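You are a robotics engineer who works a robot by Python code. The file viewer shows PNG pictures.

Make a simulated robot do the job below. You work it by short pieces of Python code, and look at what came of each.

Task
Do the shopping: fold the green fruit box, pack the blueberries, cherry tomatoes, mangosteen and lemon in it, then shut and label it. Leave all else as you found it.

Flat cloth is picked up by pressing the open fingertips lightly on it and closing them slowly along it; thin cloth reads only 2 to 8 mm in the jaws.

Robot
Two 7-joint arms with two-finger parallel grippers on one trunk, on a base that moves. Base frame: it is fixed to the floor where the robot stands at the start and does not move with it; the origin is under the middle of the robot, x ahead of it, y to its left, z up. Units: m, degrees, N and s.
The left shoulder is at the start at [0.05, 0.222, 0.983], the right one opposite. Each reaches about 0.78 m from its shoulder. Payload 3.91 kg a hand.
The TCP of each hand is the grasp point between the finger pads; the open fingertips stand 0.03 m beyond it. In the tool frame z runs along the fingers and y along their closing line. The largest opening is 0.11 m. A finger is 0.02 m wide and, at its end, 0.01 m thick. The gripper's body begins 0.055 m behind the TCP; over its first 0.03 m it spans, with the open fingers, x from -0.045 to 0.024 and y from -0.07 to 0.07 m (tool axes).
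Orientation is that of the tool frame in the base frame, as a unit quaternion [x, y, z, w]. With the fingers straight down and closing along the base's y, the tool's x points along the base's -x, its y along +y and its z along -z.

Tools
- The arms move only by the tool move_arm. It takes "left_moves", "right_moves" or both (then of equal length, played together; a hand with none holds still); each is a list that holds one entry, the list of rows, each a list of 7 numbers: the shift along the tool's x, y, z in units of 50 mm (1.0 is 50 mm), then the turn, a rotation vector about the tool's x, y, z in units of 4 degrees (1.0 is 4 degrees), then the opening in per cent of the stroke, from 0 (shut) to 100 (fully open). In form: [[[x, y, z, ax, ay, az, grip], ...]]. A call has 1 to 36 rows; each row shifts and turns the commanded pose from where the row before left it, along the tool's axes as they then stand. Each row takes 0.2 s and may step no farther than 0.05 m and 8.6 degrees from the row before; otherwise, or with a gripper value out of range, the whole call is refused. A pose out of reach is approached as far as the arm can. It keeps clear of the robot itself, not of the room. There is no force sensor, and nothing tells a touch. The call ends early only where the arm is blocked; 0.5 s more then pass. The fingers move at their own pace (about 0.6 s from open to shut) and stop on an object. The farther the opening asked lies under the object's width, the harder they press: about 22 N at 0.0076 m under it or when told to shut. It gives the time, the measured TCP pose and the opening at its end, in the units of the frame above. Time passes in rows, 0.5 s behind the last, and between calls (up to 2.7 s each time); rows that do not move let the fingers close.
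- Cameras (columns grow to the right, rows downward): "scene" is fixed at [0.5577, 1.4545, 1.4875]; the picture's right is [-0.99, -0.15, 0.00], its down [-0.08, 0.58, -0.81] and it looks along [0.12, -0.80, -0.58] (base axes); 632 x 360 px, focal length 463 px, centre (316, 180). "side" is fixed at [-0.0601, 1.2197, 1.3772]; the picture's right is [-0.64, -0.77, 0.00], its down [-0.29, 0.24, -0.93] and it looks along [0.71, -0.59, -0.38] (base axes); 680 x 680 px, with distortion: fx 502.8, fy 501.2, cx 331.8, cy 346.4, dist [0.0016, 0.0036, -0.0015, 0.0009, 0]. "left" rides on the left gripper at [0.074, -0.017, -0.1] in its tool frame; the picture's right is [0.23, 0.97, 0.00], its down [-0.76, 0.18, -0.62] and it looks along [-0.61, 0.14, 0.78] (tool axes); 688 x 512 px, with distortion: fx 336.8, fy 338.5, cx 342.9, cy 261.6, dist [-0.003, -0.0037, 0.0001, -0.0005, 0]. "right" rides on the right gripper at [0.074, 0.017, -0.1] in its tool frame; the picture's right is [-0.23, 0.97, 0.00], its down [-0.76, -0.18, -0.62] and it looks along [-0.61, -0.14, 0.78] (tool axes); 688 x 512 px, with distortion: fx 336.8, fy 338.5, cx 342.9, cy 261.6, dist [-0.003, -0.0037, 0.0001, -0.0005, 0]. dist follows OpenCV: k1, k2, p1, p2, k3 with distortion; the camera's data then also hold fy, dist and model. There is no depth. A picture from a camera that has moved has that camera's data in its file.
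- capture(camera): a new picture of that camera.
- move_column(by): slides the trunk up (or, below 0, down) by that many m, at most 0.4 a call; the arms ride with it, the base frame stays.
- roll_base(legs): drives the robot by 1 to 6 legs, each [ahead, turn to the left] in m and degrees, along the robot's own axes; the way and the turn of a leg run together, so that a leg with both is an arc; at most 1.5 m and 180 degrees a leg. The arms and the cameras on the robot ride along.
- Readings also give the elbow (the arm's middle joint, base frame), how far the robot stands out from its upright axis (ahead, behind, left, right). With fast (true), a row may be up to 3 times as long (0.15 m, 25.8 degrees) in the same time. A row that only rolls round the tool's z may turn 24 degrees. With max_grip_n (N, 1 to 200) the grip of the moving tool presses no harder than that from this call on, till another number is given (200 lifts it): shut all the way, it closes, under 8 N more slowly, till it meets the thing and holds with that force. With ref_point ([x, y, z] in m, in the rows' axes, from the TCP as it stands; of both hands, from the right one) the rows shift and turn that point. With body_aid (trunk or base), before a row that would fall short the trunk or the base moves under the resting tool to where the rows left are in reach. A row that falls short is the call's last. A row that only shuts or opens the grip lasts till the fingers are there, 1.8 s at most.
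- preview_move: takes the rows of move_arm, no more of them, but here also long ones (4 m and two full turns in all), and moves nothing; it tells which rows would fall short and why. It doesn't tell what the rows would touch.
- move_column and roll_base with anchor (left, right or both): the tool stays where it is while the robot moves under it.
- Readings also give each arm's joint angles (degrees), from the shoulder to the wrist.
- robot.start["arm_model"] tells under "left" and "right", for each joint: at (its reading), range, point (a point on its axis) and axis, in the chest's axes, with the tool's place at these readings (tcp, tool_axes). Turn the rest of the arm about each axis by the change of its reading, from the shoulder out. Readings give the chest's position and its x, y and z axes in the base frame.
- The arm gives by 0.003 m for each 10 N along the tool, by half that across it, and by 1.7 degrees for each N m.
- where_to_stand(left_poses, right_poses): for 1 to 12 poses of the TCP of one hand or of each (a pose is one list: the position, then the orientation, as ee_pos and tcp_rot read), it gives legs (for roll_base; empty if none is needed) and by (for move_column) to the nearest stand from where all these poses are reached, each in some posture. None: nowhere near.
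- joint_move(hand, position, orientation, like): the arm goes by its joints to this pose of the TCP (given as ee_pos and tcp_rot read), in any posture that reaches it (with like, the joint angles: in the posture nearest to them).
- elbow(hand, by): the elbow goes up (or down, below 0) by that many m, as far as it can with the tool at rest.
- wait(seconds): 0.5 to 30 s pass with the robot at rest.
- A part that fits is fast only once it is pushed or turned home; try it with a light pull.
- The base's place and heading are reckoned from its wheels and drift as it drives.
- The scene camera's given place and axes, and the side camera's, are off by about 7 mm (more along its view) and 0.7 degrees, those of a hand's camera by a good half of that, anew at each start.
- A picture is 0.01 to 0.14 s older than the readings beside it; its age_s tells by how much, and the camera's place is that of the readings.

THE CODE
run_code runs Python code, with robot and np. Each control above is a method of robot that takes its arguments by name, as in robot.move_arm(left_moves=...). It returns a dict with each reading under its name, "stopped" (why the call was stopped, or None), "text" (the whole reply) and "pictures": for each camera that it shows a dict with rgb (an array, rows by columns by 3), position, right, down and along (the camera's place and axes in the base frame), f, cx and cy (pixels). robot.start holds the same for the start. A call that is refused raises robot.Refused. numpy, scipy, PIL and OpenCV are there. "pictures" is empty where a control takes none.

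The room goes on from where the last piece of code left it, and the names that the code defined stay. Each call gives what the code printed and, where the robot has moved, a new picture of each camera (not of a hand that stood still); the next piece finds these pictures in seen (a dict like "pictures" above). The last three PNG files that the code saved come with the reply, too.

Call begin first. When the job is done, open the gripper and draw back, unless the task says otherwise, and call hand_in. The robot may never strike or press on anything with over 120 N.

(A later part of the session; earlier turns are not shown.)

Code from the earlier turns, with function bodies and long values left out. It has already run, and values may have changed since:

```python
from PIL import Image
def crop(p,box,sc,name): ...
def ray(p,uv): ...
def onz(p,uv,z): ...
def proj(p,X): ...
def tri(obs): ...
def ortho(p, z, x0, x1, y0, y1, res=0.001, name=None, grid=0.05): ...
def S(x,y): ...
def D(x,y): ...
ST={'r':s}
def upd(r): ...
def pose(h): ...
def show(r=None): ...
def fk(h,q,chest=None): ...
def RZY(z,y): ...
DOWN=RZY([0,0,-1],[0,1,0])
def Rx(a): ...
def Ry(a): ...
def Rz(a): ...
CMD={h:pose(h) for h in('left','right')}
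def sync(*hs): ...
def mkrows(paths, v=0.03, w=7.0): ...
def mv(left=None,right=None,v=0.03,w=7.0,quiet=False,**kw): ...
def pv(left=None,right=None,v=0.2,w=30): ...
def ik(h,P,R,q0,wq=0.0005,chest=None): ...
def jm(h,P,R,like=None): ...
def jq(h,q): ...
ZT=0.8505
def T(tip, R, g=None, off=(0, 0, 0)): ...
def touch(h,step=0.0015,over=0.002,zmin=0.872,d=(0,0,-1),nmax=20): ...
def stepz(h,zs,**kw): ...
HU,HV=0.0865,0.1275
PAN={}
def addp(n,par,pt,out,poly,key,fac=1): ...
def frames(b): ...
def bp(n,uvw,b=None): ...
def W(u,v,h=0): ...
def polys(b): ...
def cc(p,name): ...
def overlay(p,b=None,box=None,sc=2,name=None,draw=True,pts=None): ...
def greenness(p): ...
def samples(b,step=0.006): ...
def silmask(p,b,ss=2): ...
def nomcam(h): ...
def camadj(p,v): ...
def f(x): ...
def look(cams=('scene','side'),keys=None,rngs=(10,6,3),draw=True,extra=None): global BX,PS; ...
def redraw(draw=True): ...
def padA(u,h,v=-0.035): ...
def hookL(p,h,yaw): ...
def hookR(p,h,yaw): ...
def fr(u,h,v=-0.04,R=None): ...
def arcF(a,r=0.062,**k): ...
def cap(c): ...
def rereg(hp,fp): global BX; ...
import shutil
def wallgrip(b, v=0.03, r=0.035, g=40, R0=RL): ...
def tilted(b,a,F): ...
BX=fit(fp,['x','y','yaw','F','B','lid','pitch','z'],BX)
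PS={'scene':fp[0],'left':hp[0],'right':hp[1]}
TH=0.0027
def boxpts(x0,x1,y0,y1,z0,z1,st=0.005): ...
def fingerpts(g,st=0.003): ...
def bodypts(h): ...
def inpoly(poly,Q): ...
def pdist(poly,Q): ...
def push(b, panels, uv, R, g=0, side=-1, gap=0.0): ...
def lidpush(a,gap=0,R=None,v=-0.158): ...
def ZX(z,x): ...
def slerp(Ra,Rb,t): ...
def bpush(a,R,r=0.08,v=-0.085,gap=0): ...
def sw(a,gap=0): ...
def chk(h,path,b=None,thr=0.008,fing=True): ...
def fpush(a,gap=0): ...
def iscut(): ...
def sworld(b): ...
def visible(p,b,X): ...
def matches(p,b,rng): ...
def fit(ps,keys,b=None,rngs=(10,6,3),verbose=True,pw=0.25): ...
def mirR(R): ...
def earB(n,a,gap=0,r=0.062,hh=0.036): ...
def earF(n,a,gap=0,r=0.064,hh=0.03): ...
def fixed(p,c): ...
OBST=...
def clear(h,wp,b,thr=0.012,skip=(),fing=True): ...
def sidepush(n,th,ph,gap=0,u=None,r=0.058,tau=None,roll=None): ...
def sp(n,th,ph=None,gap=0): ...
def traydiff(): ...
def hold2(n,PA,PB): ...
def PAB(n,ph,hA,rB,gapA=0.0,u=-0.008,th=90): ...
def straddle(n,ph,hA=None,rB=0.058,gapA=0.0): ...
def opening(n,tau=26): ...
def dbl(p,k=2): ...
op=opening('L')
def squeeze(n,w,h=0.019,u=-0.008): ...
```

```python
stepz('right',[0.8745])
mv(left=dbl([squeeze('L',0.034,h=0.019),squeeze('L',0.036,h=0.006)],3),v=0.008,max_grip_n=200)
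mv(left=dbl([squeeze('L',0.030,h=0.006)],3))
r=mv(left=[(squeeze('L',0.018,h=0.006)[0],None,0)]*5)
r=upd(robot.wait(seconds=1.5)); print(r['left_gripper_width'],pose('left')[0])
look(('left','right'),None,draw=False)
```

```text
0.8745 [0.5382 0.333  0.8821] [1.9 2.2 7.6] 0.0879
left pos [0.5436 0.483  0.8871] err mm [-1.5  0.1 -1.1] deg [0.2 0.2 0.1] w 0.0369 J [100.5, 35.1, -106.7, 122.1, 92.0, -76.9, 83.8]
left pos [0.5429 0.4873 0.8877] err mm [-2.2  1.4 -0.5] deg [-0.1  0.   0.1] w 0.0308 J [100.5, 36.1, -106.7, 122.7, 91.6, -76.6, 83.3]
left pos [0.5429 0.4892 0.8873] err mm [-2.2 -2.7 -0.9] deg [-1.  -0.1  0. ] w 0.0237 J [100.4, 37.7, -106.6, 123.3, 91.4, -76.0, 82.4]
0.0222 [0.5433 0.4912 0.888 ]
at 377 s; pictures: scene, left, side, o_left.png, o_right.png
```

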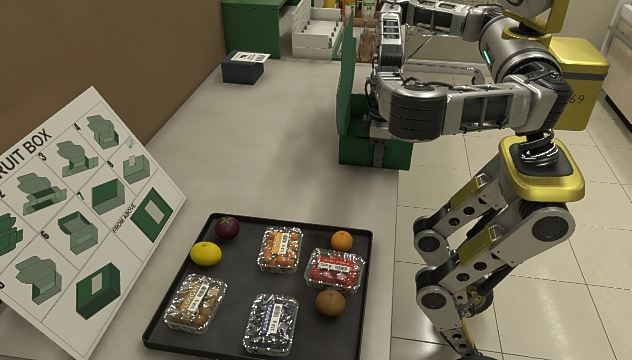

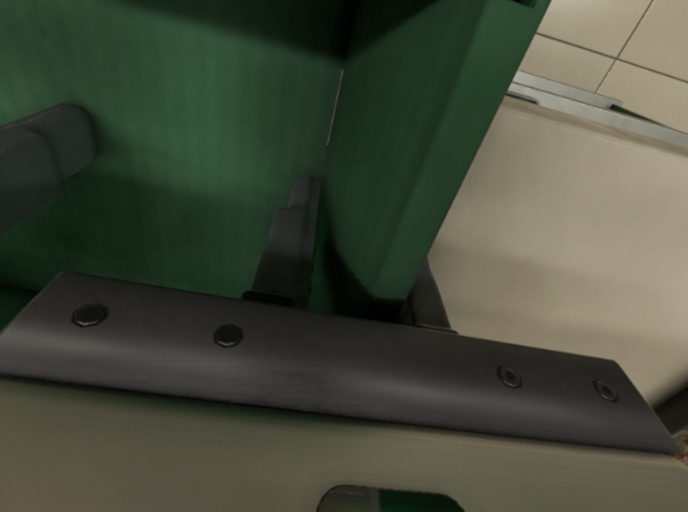

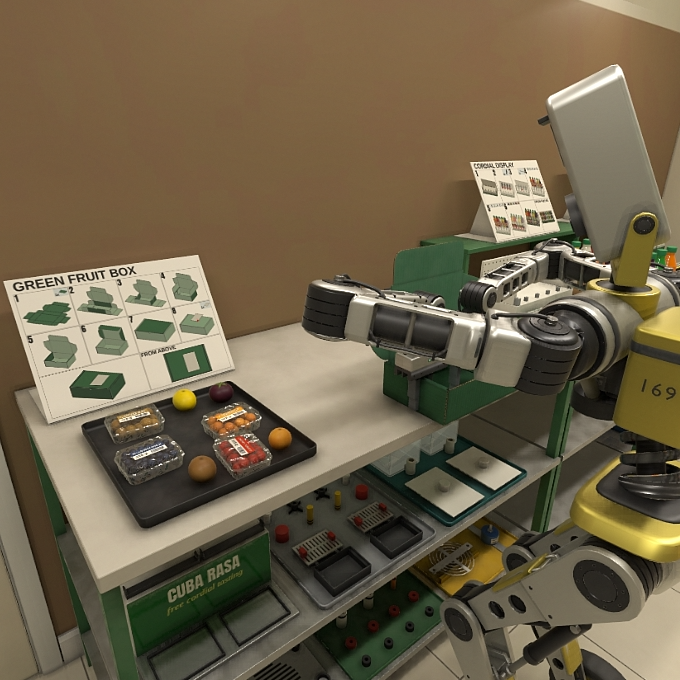

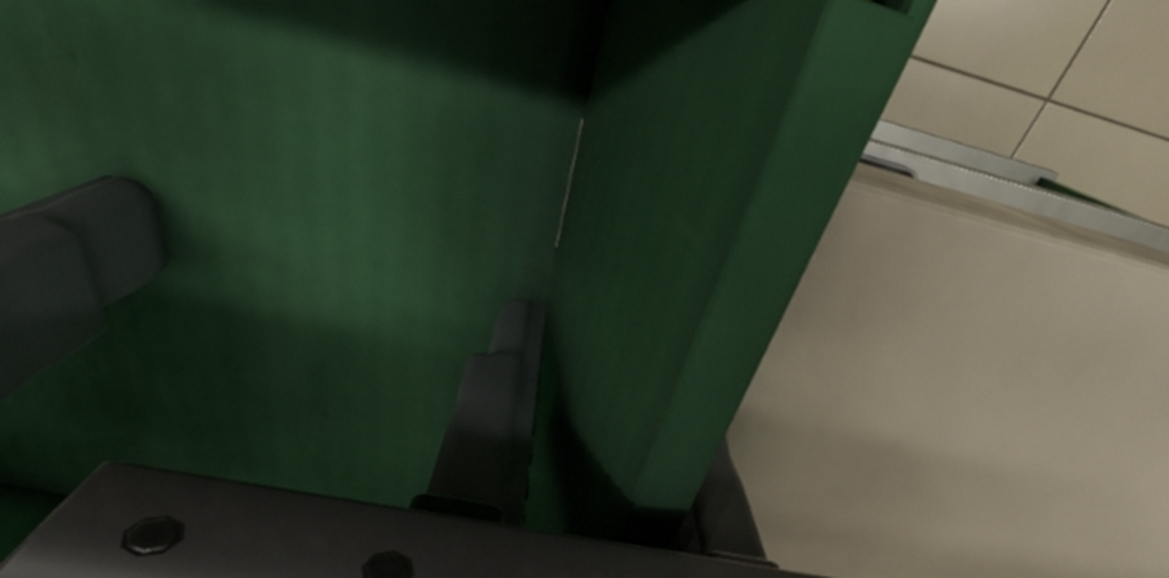

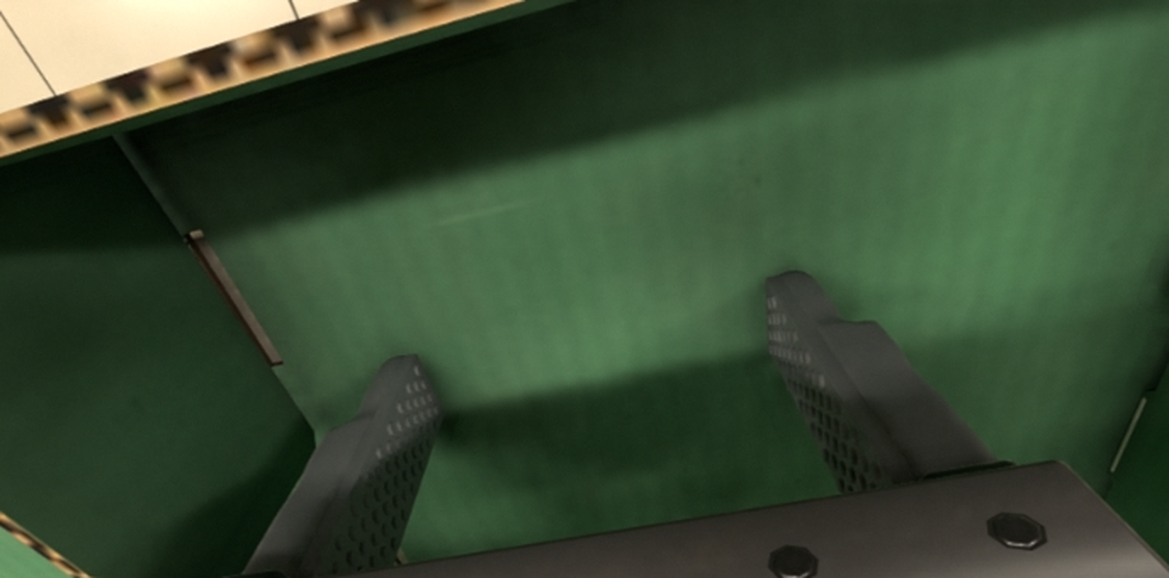

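```python
r=upd(robot.wait(seconds=1.0)); print(r['left_gripper_width'],pose('left')[0],pose('right')[0])
pl=cap('left'); pr=cap('right'); ps=cap('side'); pc=cap('scene')
Image.fromarray(pl['rgb'].astype(np.uint8)).resize((1032,768),Image.LANCZOS).save('a.png')
Image.fromarray(pr['rgb'].astype(np.uint8)).resize((1032,768),Image.LANCZOS).save('b.png')
q=proj(pc,np.array([W(0,0.12,0.04)]))[0]; print(q)
crop(pc,(int(q[0]-70),int(q[1]-70),int(q[0]+70),int(q[1]+50)),7,'c.png')
```

```text
0.0219 [0.5433 0.4913 0.888 ] [0.5382 0.3328 0.8821]
[374.0221 151.8659]
at 378 s; pictures: scene, side, a.png, b.png, c.png
```

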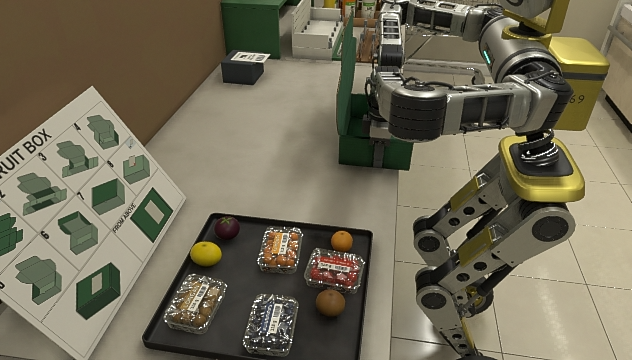

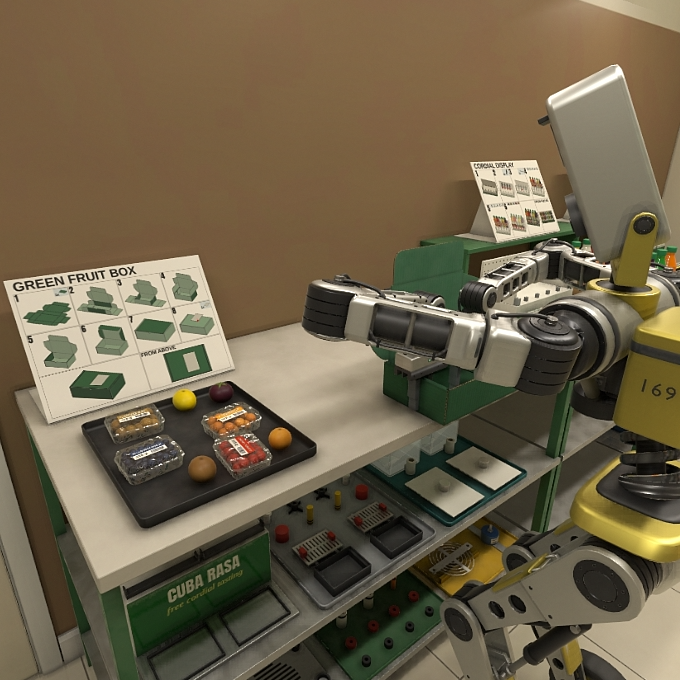

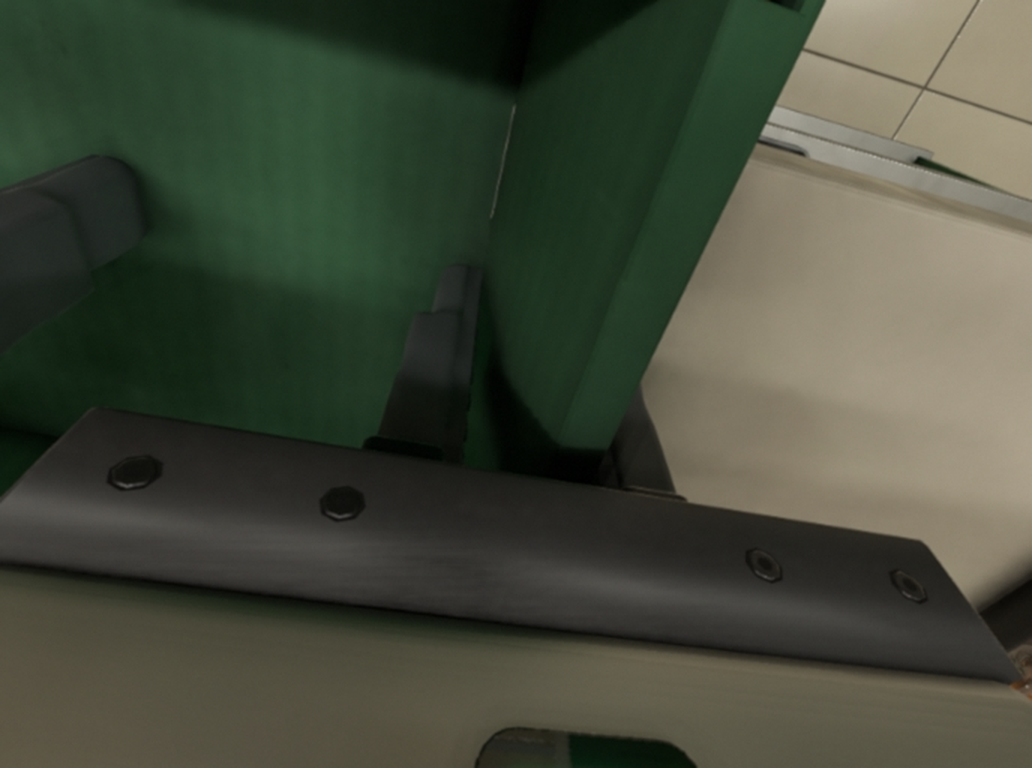

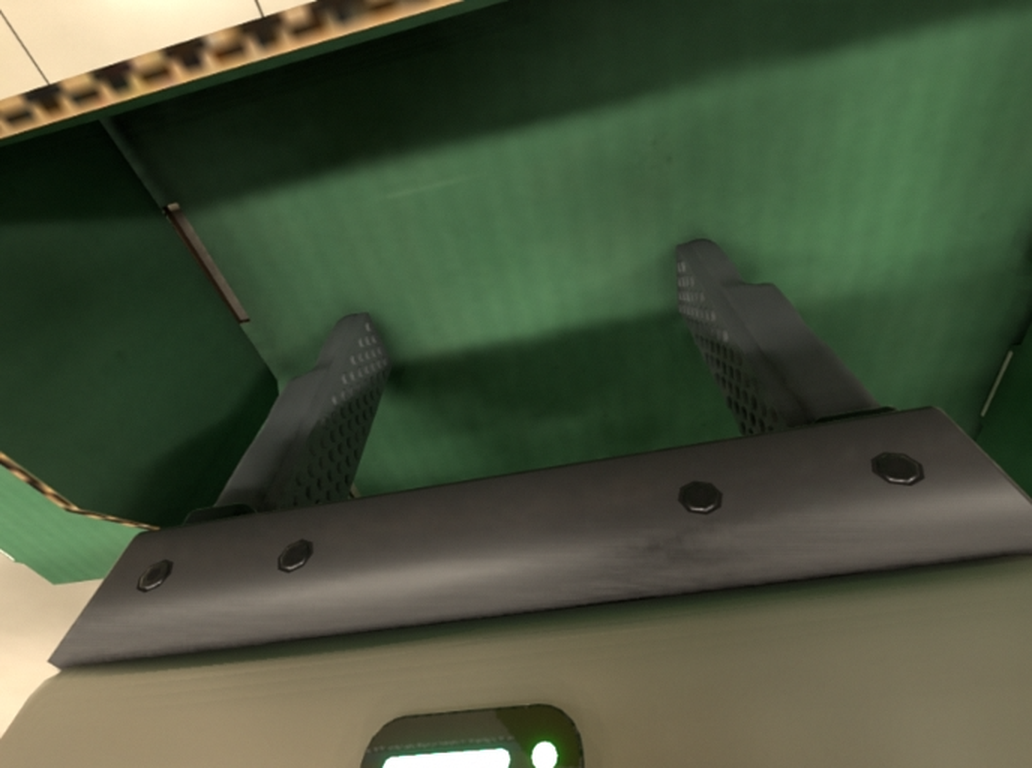

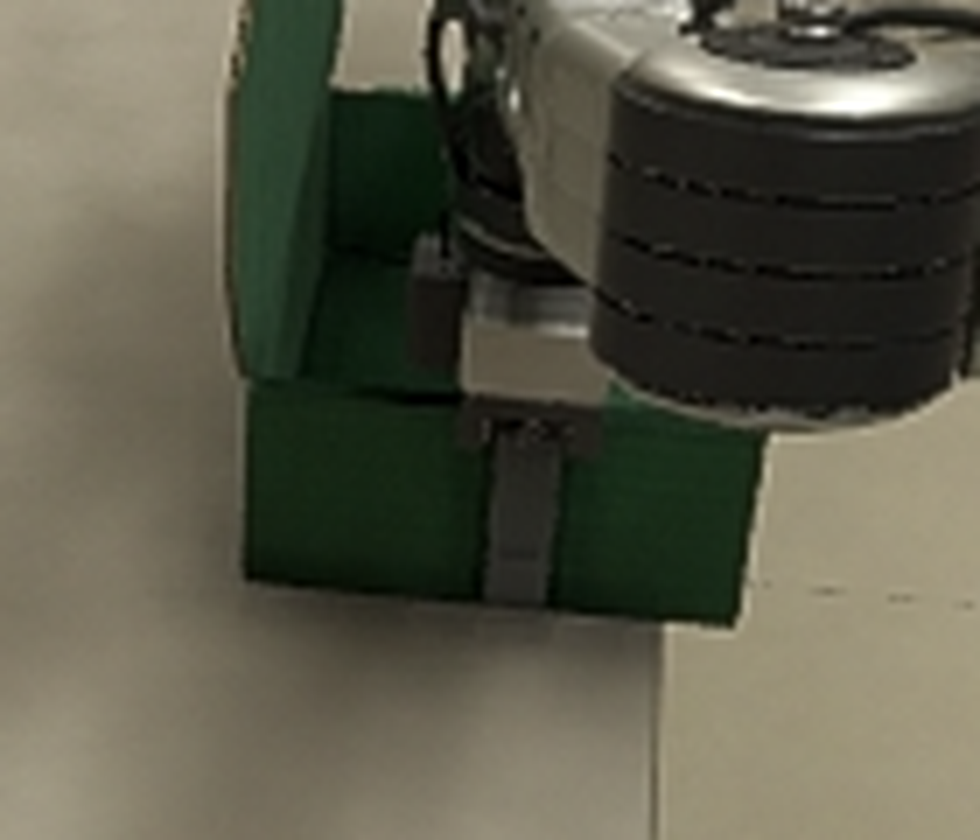

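```python
z0=CMD['left'][0][2]
stepz('left',[z0+0.002,z0+0.004,z0+0.006,z0+0.006])
pl=cap('left'); Image.fromarray(pl['rgb'].astype(np.uint8)).resize((1032,768),Image.LANCZOS).save('a.png')
print(pose('right')[0])
```

```text
0.8902 [0.5429 0.4921 0.8884] [-2.2  0.2 -1.8] 0.0199
0.8922 [0.5437 0.496  0.8873] [-1.4  4.1 -4.9] 0.0122
0.8942 [0.5434 0.496  0.8869] [-1.7  4.1 -7.3] 0.0101
0.8942 [0.5433 0.496  0.8869] [-1.8  4.1 -7.3] 0.01
[0.5381 0.3325 0.8821]
at 381 s; pictures: scene, left, side, a.png
```

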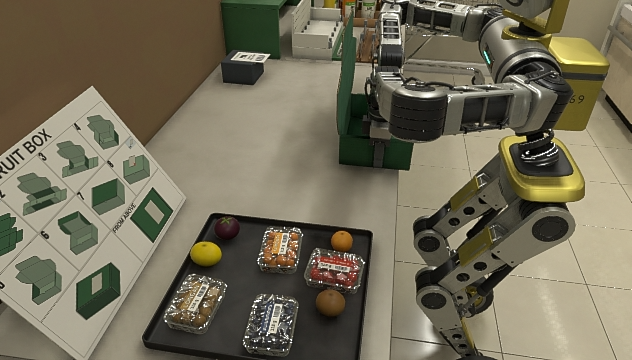

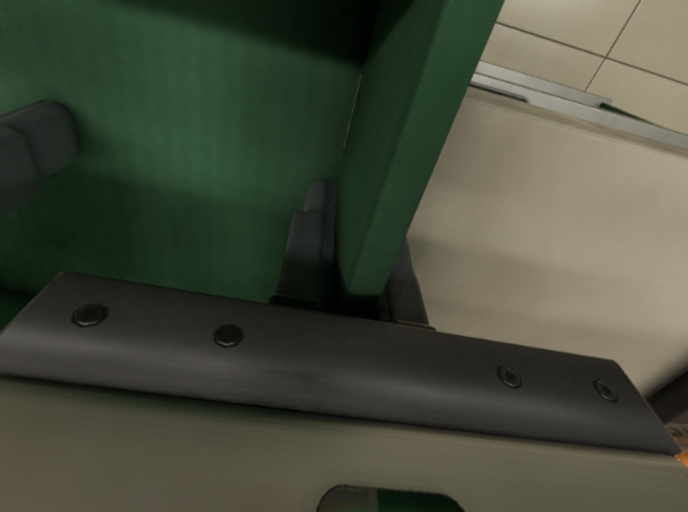

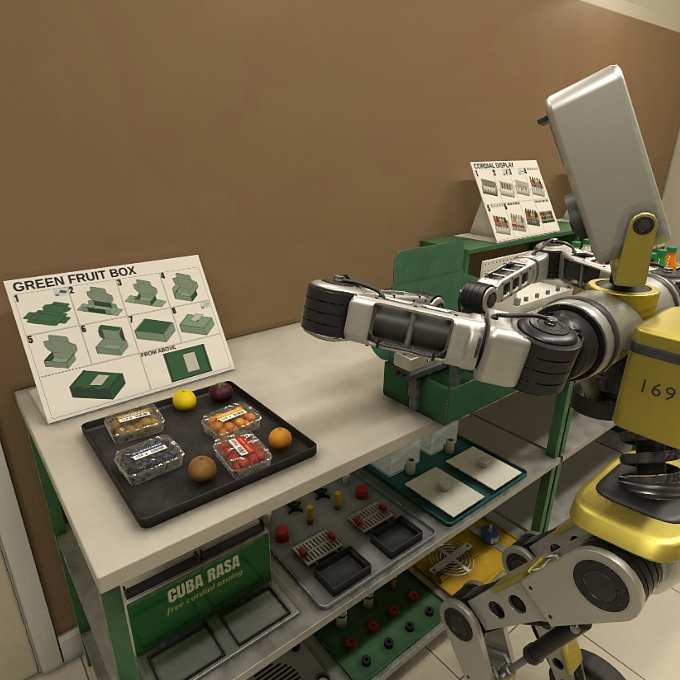

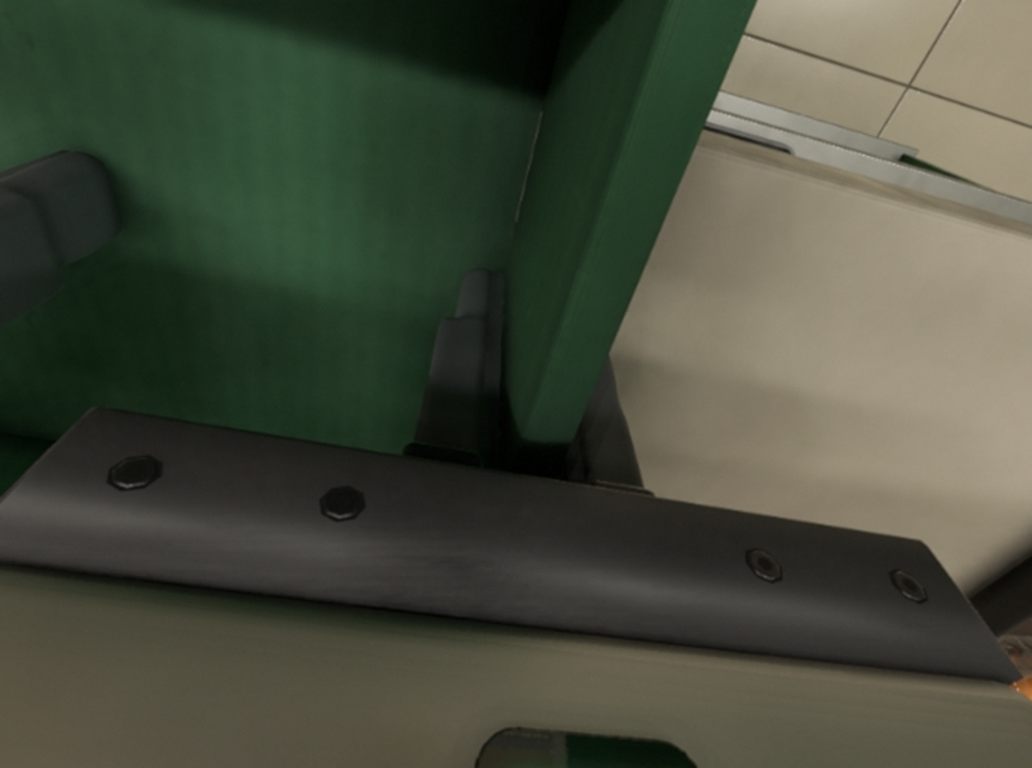

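```python
p,R=CMD['left']; p=p.copy(); p[1]=0.496; p[2]=0.887
mv(left=[(p,R,0)]*3)
mv(left=[(p,R,g) for g in (10,14,18,22,26,30,35,40)])
pl=cap('left'); Image.fromarray(pl['rgb'].astype(np.uint8)).resize((1032,768),Image.LANCZOS).save('a.png')
pr=cap('right'); Image.fromarray(pr['rgb'].astype(np.uint8)).resize((1032,768),Image.LANCZOS).save('b.png')
```

```text
left pos [0.5437 0.4969 0.8878] err mm [-1.4  0.9  0.8] deg [0.3 0.1 0. ] w 0.0091 J [100.5, 38.1, -106.9, 123.4, 91.4, -77.2, 82.1]
left pos [0.5432 0.4964 0.8849] err mm [-1.9  0.4 -2.1] deg [ 0.1 -0.  -0.2] w 0.0444 J [100.1, 38.0, -107.0, 123.3, 90.9, -76.8, 81.9]
at 384 s; pictures: scene, left, side, a.png, b.png
```

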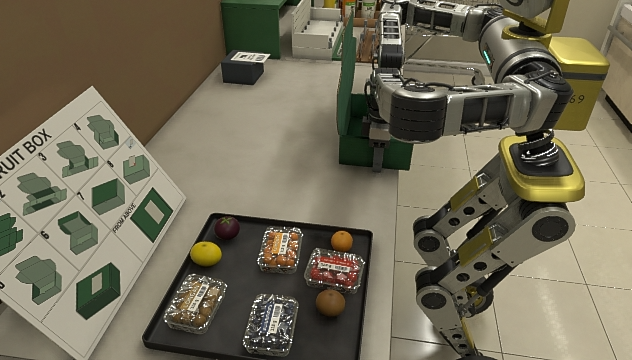

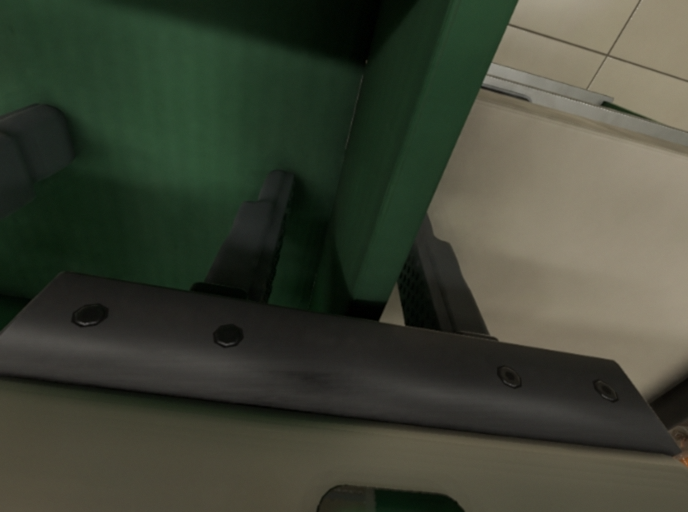

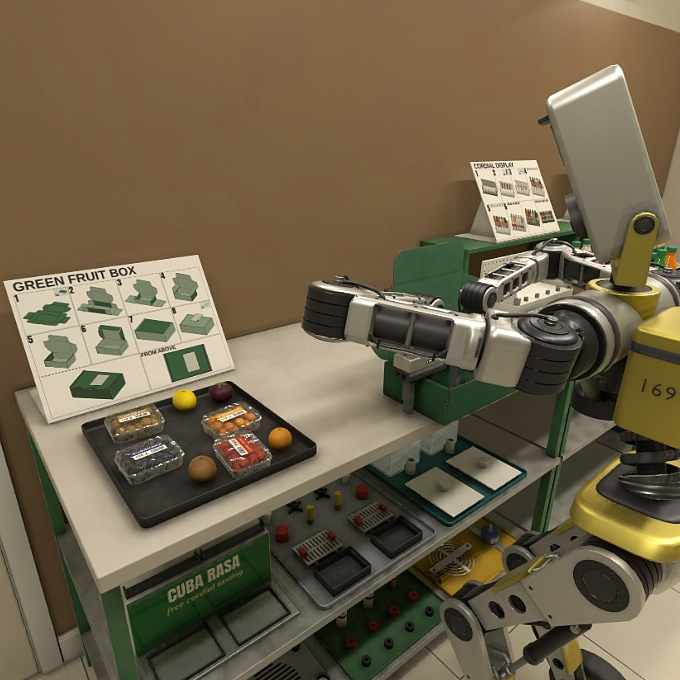

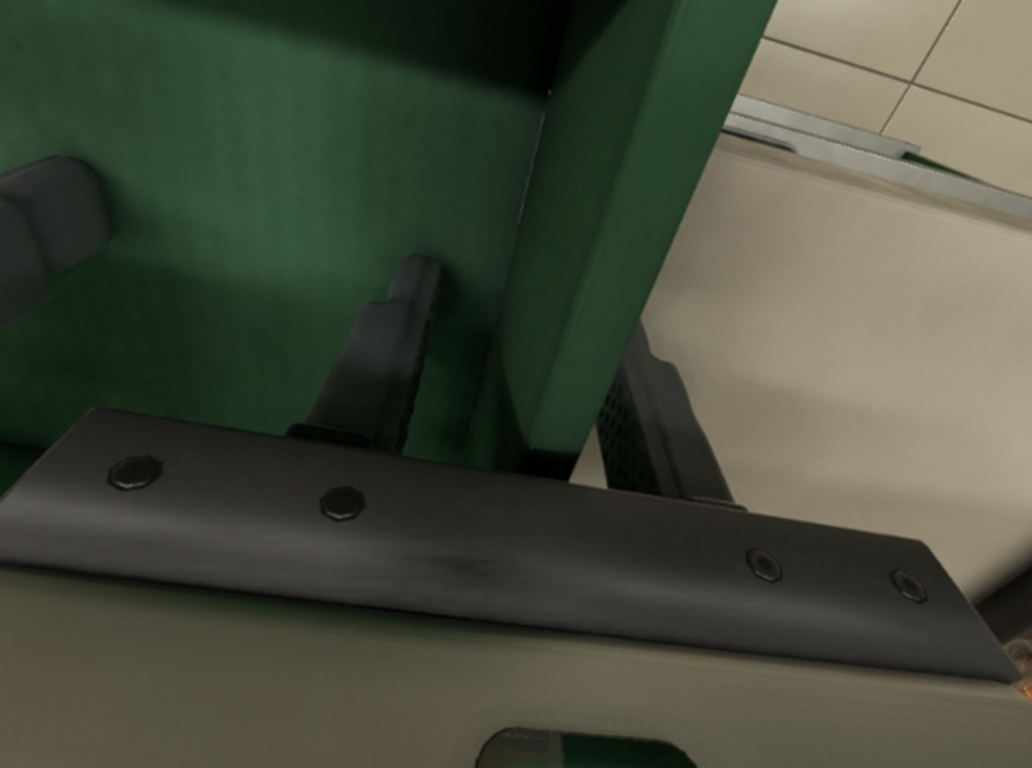

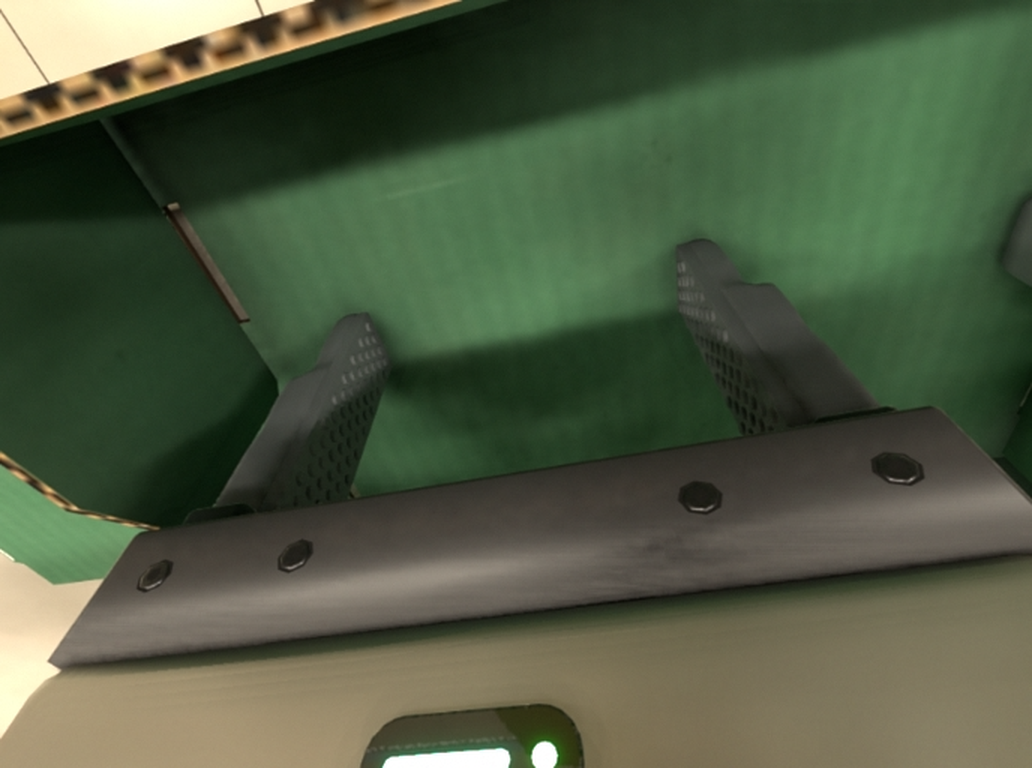

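```python
pl_,Rl=CMD['left']; pr_,Rr=CMD['right']
mv(right=[(pr_+[0,0,0.006],None,80),(pr_+[0,0,0.012],None,80)])
mv(left=[(np.array([pl_[0],pl_[1],1.00]),None,40)],right=[(np.array([pr_[0],pr_[1],1.00]),None,80)],v=0.025)
```

```text
right pos [0.5359 0.3325 0.8842] err mm [-0.4  1.7 -2.3] deg [-0.1  0.2 -0.2] w 0.0876 J [93.0, 26.0, -98.7, 119.0, 88.9, -82.3, 93.9]
left pos [0.5434 0.4966 0.997 ] err mm [-1.7  0.6 -3. ] deg [ 0.1 -0.  -0.2] w 0.0444 J [111.7, 39.2, -96.6, 121.1, 108.2, -87.7, 78.5]
right pos [0.5349 0.3317 0.9979] err mm [-1.4  0.9 -2.1] deg [-0.1  0.2 -0. ] w 0.0876 J [104.2, 26.6, -87.7, 117.4, 105.4, -92.0, 92.2]
at 387 s; pictures: scene, right, left, side
```

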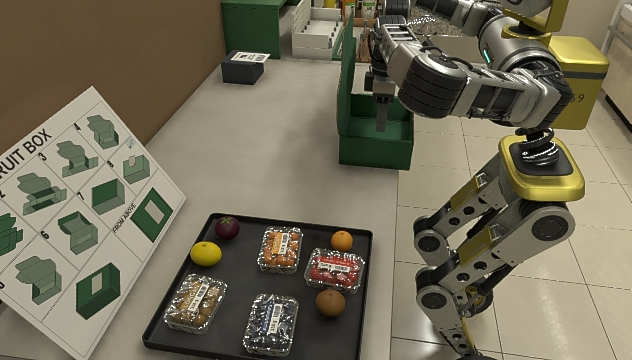

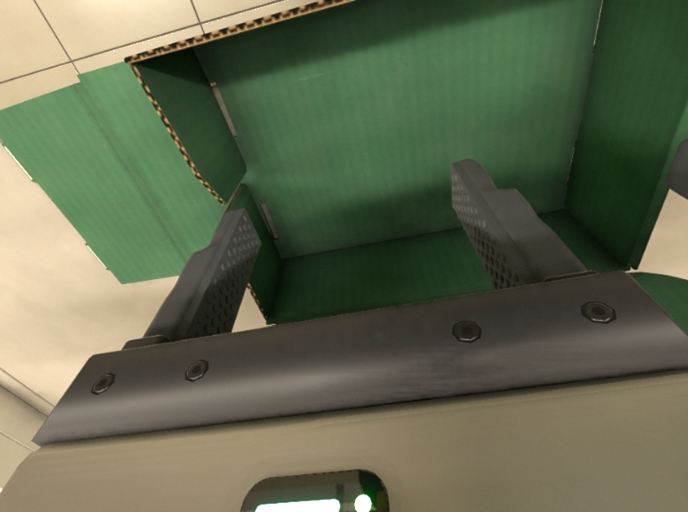

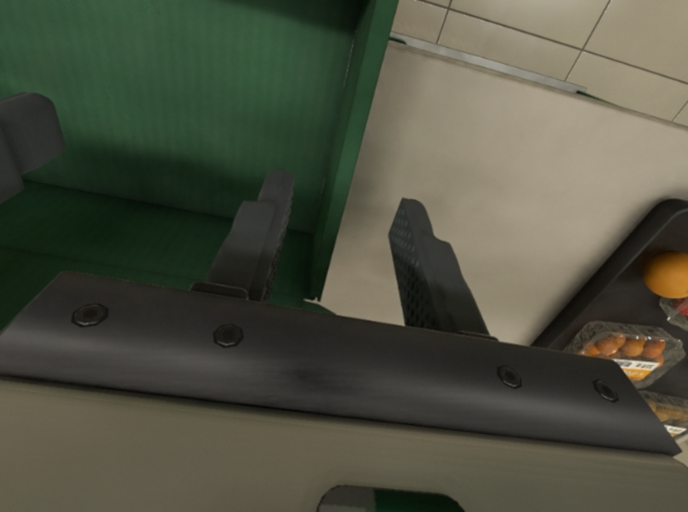

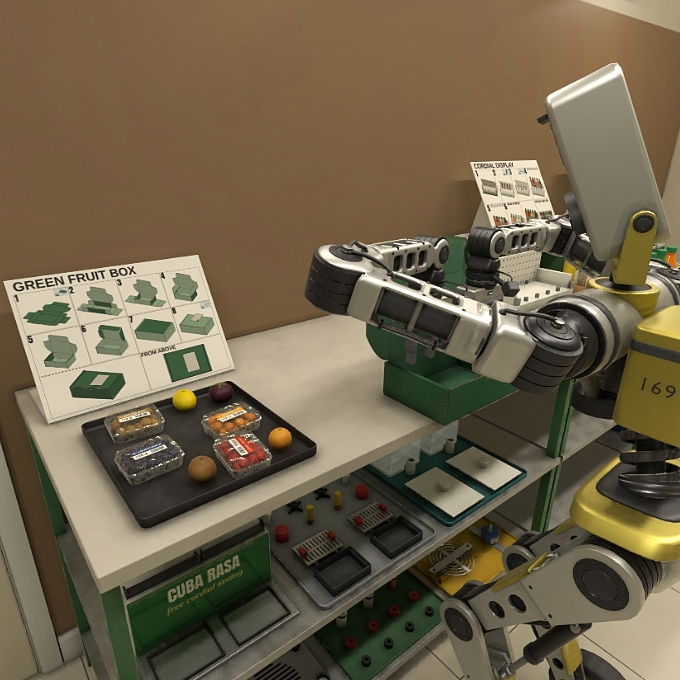

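```python
look(('scene','left','right'),['x','y','yaw','F','B','eFR','eBR','sR'],rngs=(6,3))
```

```text
n [357, 56, 93] med 0.44 {'x': 0.5509, 'y': 0.374, 'yaw': -0.4, 'F': 88.2, 'B': 89.2, 'eFR': 91.6, 'eBR': 90.0, 'sR': 1.3}
at 387 s; pictures: o_scene.png, o_left.png, o_right.png
```

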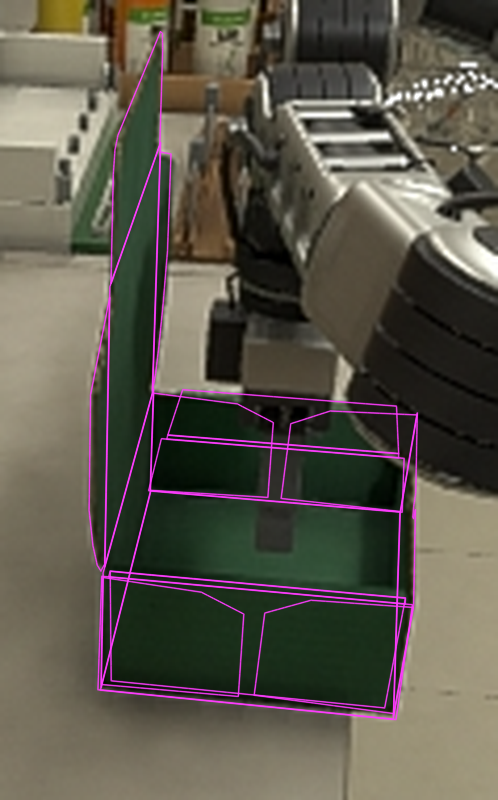

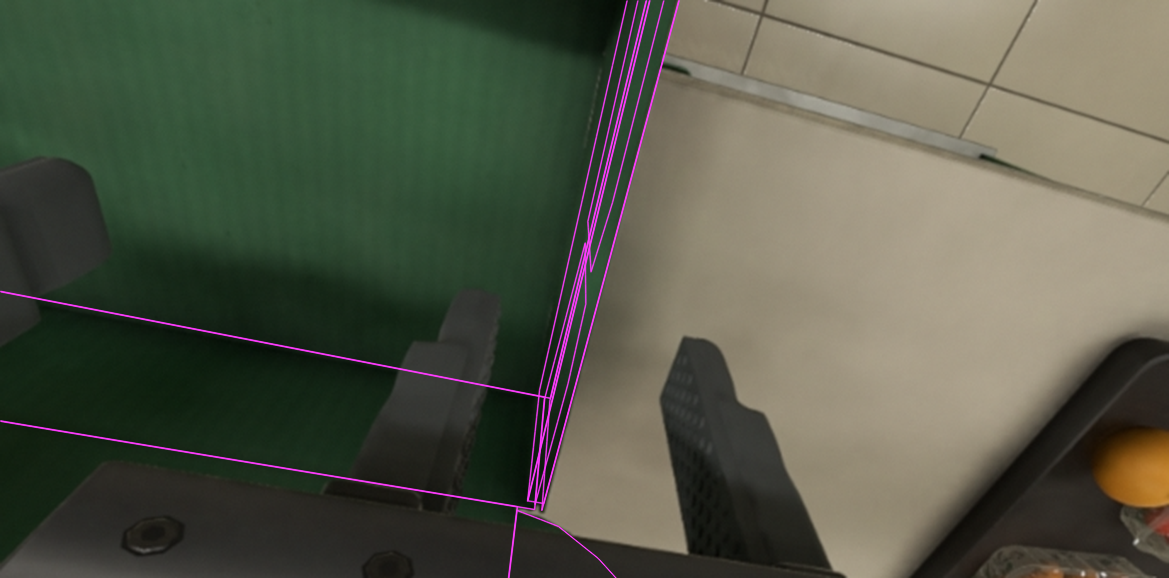

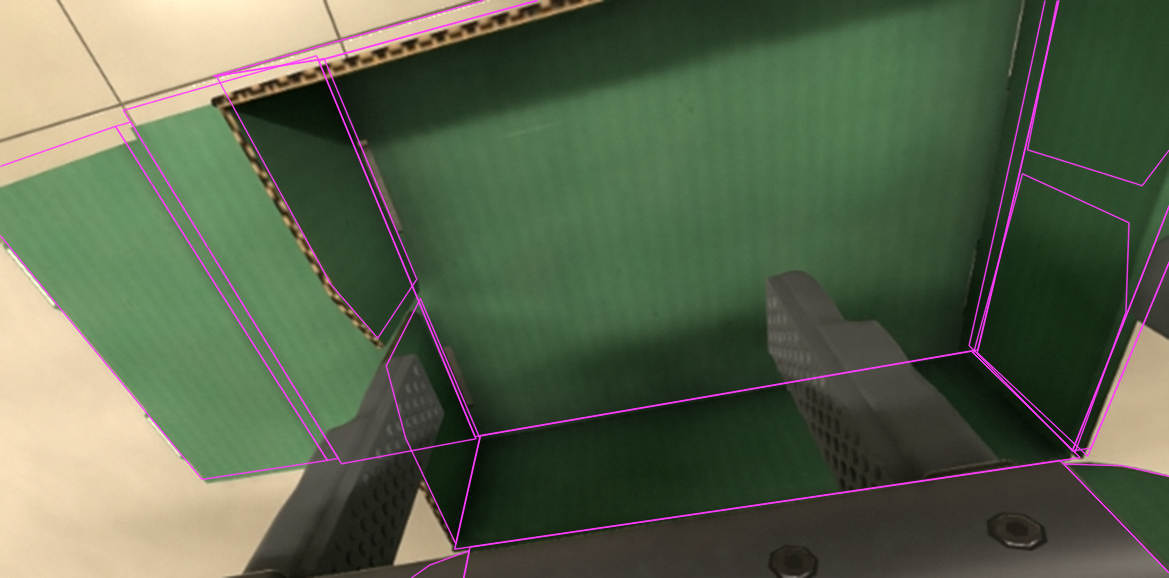

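```python
b2=fit([PS['right']],['x','y','yaw','F','B','eFR','eBR'],BX,rngs=(10,6,3))
b3=fit([PS['scene'],cap('side')],['x','y','yaw','F','B'],BX,rngs=(6,3))
ortho(PS['right'],0.8532,0.42,0.70,0.05,0.35,0.0004,'a.png',grid=0.02)
print(PAN['iR']['poly'],PAN['sR']['poly'])
print(np.round(polys(BX)['iR'],4))
w0=sp('R',0,0,0.003); print(w0)
```

```text
n [147] med 0.27 {'x': 0.5561, 'y': 0.3727, 'yaw': -0.3, 'F': 90.9, 'B': 94.6, 'eFR': 93.2, 'eBR': 89.3}
n [355, 204] med 0.35 {'x': 0.5524, 'y': 0.3713, 'yaw': -0.2, 'F': 87.2, 'B': 89.4}
[[-0.084  -0.2125  0.    ]
 [ 0.084  -0.2125  0.    ]
 [ 0.081  -0.288   0.    ]
 [-0.081  -0.288   0.    ]] [[-0.088  -0.1275  0.    ]
 [ 0.088  -0.1275  0.    ]
 [ 0.088  -0.206   0.    ]
 [-0.088  -0.206   0.    ]]
[[0.4654 0.1621 0.8541]
 [0.6334 0.1609 0.8541]
 [0.6299 0.0855 0.8558]
 [0.4679 0.0866 0.8558]]
(array([0.4697, 0.0691, 0.85  ]), Rotation.from_matrix(array([[-0.0048, -1.    ,  0.0052],
                            [-0.682 ,  0.0071,  0.7313],
                            [-0.7314,  0.    , -0.682 ]])), 0)
at 387 s; pictures: a.png
```

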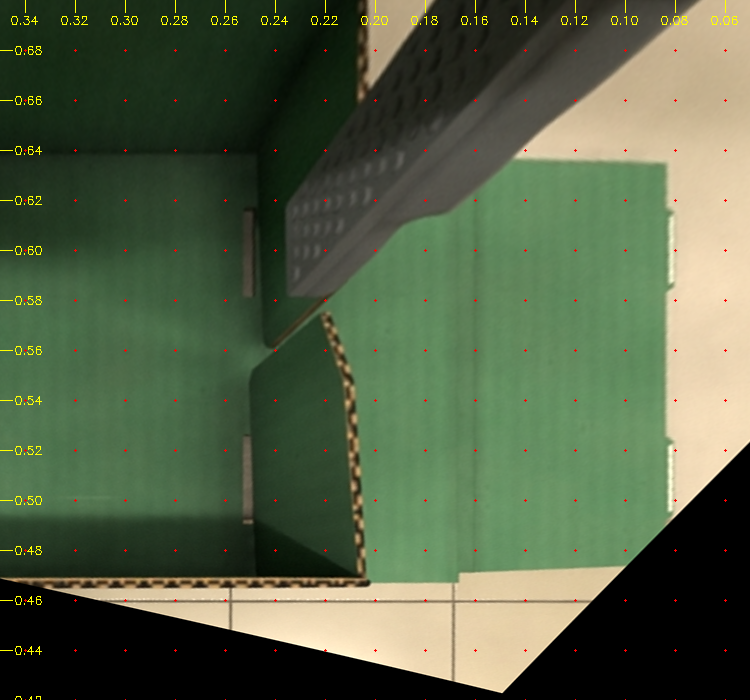

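```python
BX.update(x=0.5527,y=0.3715,yaw=-0.3,sR=0.0,F=88,B=89.3)
n='R'
w0=sp(n,0,0,0.003)
appr=[(np.array([0.50,0.20,1.02]),DOWN,0),(np.array([0.475,0.06,1.0]),w0[1],0),(w0[0]+[0,-0.016,0.04],w0[1],0),(w0[0]+[0,-0.016,0],w0[1],0),w0]
chk('right',appr)
seq=[sp(n,th) for th in range(3,46,6)]+[sp(n,th,0.25*th) for th in range(46,75,7)]+[sidepush(n,th,ph,tau=tau) for th,ph,tau in [(78,21,47),(82,23,46),(86,26,44),(89,30,42),(90,36,40),(90,43,37),(90,50,35),(90,56,33)]]
pv(right=appr+seq)
q=ST['right_joint angles'] if 'ST' in globals() else None
print(q)
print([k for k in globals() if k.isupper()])
```

```text
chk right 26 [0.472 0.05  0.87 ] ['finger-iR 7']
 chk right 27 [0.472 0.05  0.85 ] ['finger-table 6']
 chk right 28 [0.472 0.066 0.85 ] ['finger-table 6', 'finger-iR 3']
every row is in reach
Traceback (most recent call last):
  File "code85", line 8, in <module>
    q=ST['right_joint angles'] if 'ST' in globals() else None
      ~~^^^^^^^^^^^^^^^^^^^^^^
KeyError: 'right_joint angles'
at 387 s; pictures: scene, side
```

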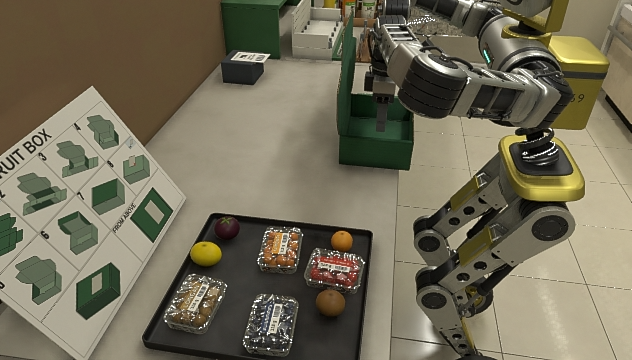

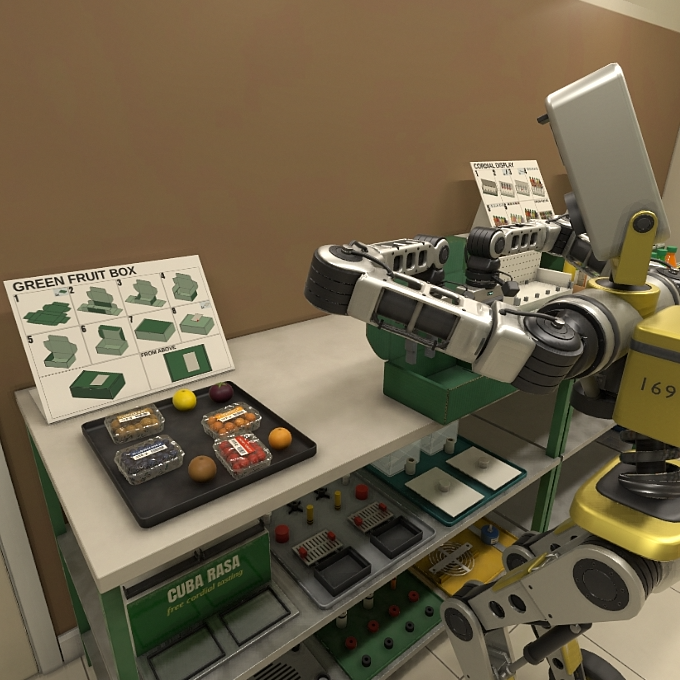

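```python
mv(right=appr[:3],v=0.03)
pr=cap('right'); overlay(pr,BX,None,1.5,'a.png',pts=[[0.489,y,ZT] for y in (0.0,0.03,0.06,0.08)])
print(OBST)
```

```text
right pos [0.4704 0.0536 0.8885] err mm [-1.7  3.1 -1.5] deg [-0.1 -0.1  0. ] w 0.0 J [90.1, 107.8, -107.1, 120.1, 130.2, -68.9, -90.6]
[((0.53, 0.745, 0.85), (0.885, 1.08, 0.872)), ((0.545, 0.773, 0.85), (0.87, 1.06, 0.903)), ((0.925, -0.055, 0.85), (1.09, 0.08, 0.926))]
at 393 s; pictures: scene, right, side, a.png
```

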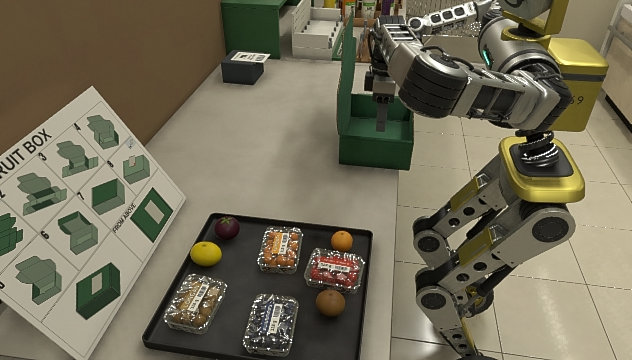

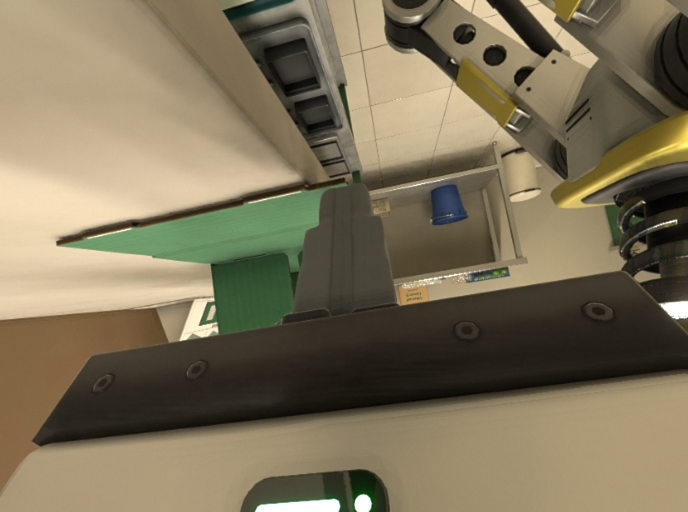

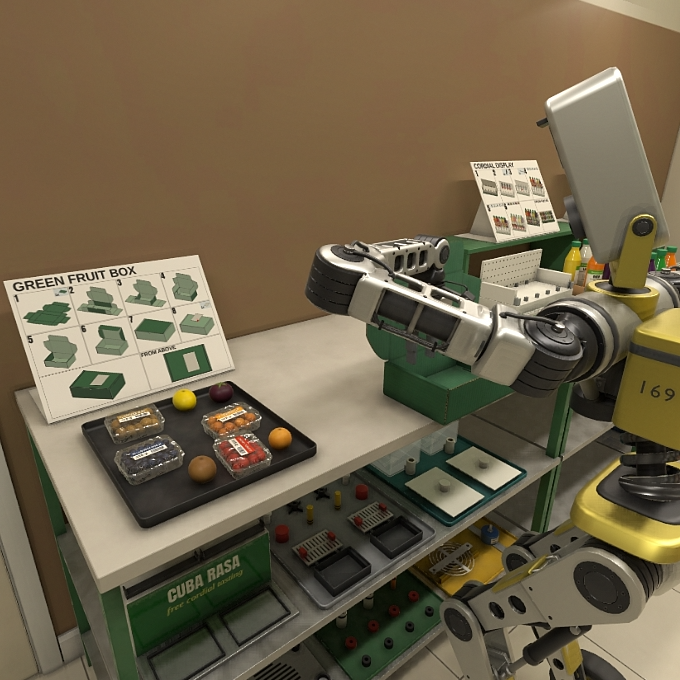

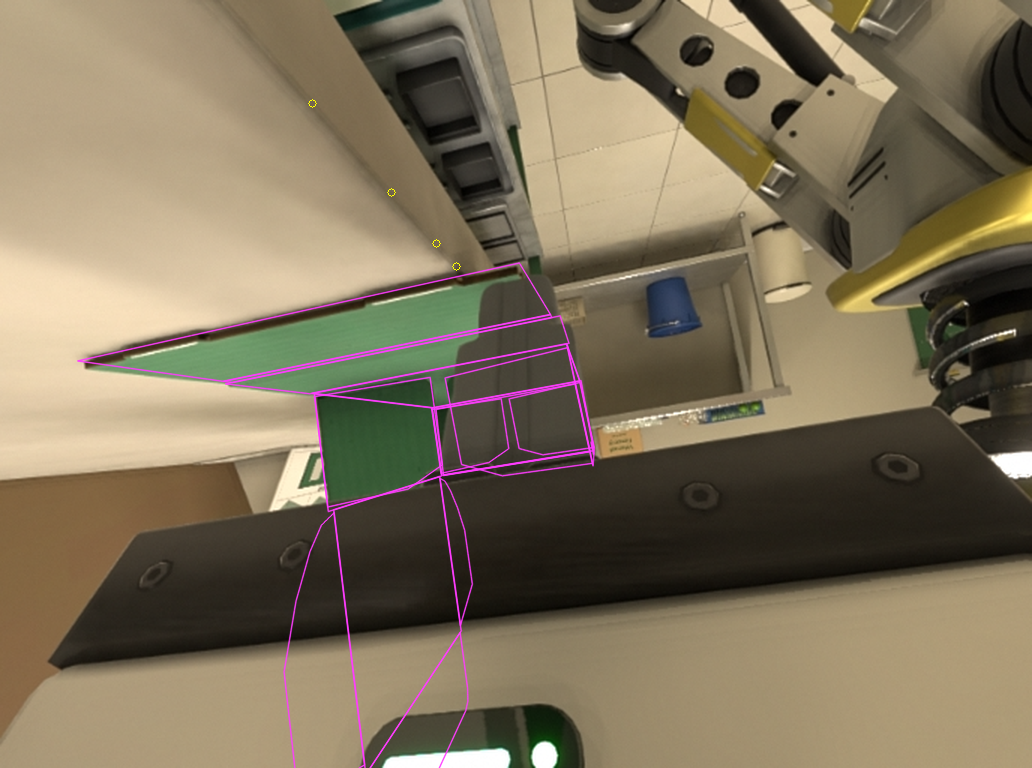

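```python
Ph=W(-0.015,0.04); Rh=Rz(BX['yaw'])*DOWN
pl=[(np.array([Ph[0],Ph[1],1.0]),Rh,80),(np.array([Ph[0],Ph[1],0.895]),Rh,80)]
chk('left',pl)
mv(left=pl,v=0.025)
stepz('left',[0.887,0.883,0.879,0.877])
mv(right=appr[3:],v=0.012)
pr=cap('right'); overlay(pr,BX,None,1.5,'a.png')
```

```text
left pos [0.5355 0.4102 0.8924] err mm [-2.4 -1.4 -2.6] deg [ 0.   0.  -0.2] w 0.0882 J [102.0, 20.6, -105.3, 116.4, 95.5, -75.2, 91.5]
0.887 [0.5362 0.4094 0.8859] [-1.7 -2.2 -1.1] 0.0882
0.883 [0.5362 0.4111 0.8825] [-1.7 -0.5 -0.5] 0.0882
0.879 [0.5362 0.4111 0.8824] [-1.7 -0.5  3.4] 0.0882
0.877 [0.5362 0.4111 0.8824] [-1.7 -0.5  5.4] 0.0882
right pos [0.4702 0.0695 0.8484] err mm [-1.9  3.  -1.6] deg [-0.2 -0.2 -0.1] w 0.0 J [86.7, 103.3, -113.1, 119.7, 129.1, -59.4, -94.2]
at 399 s; pictures: scene, right, left, side, a.png
```

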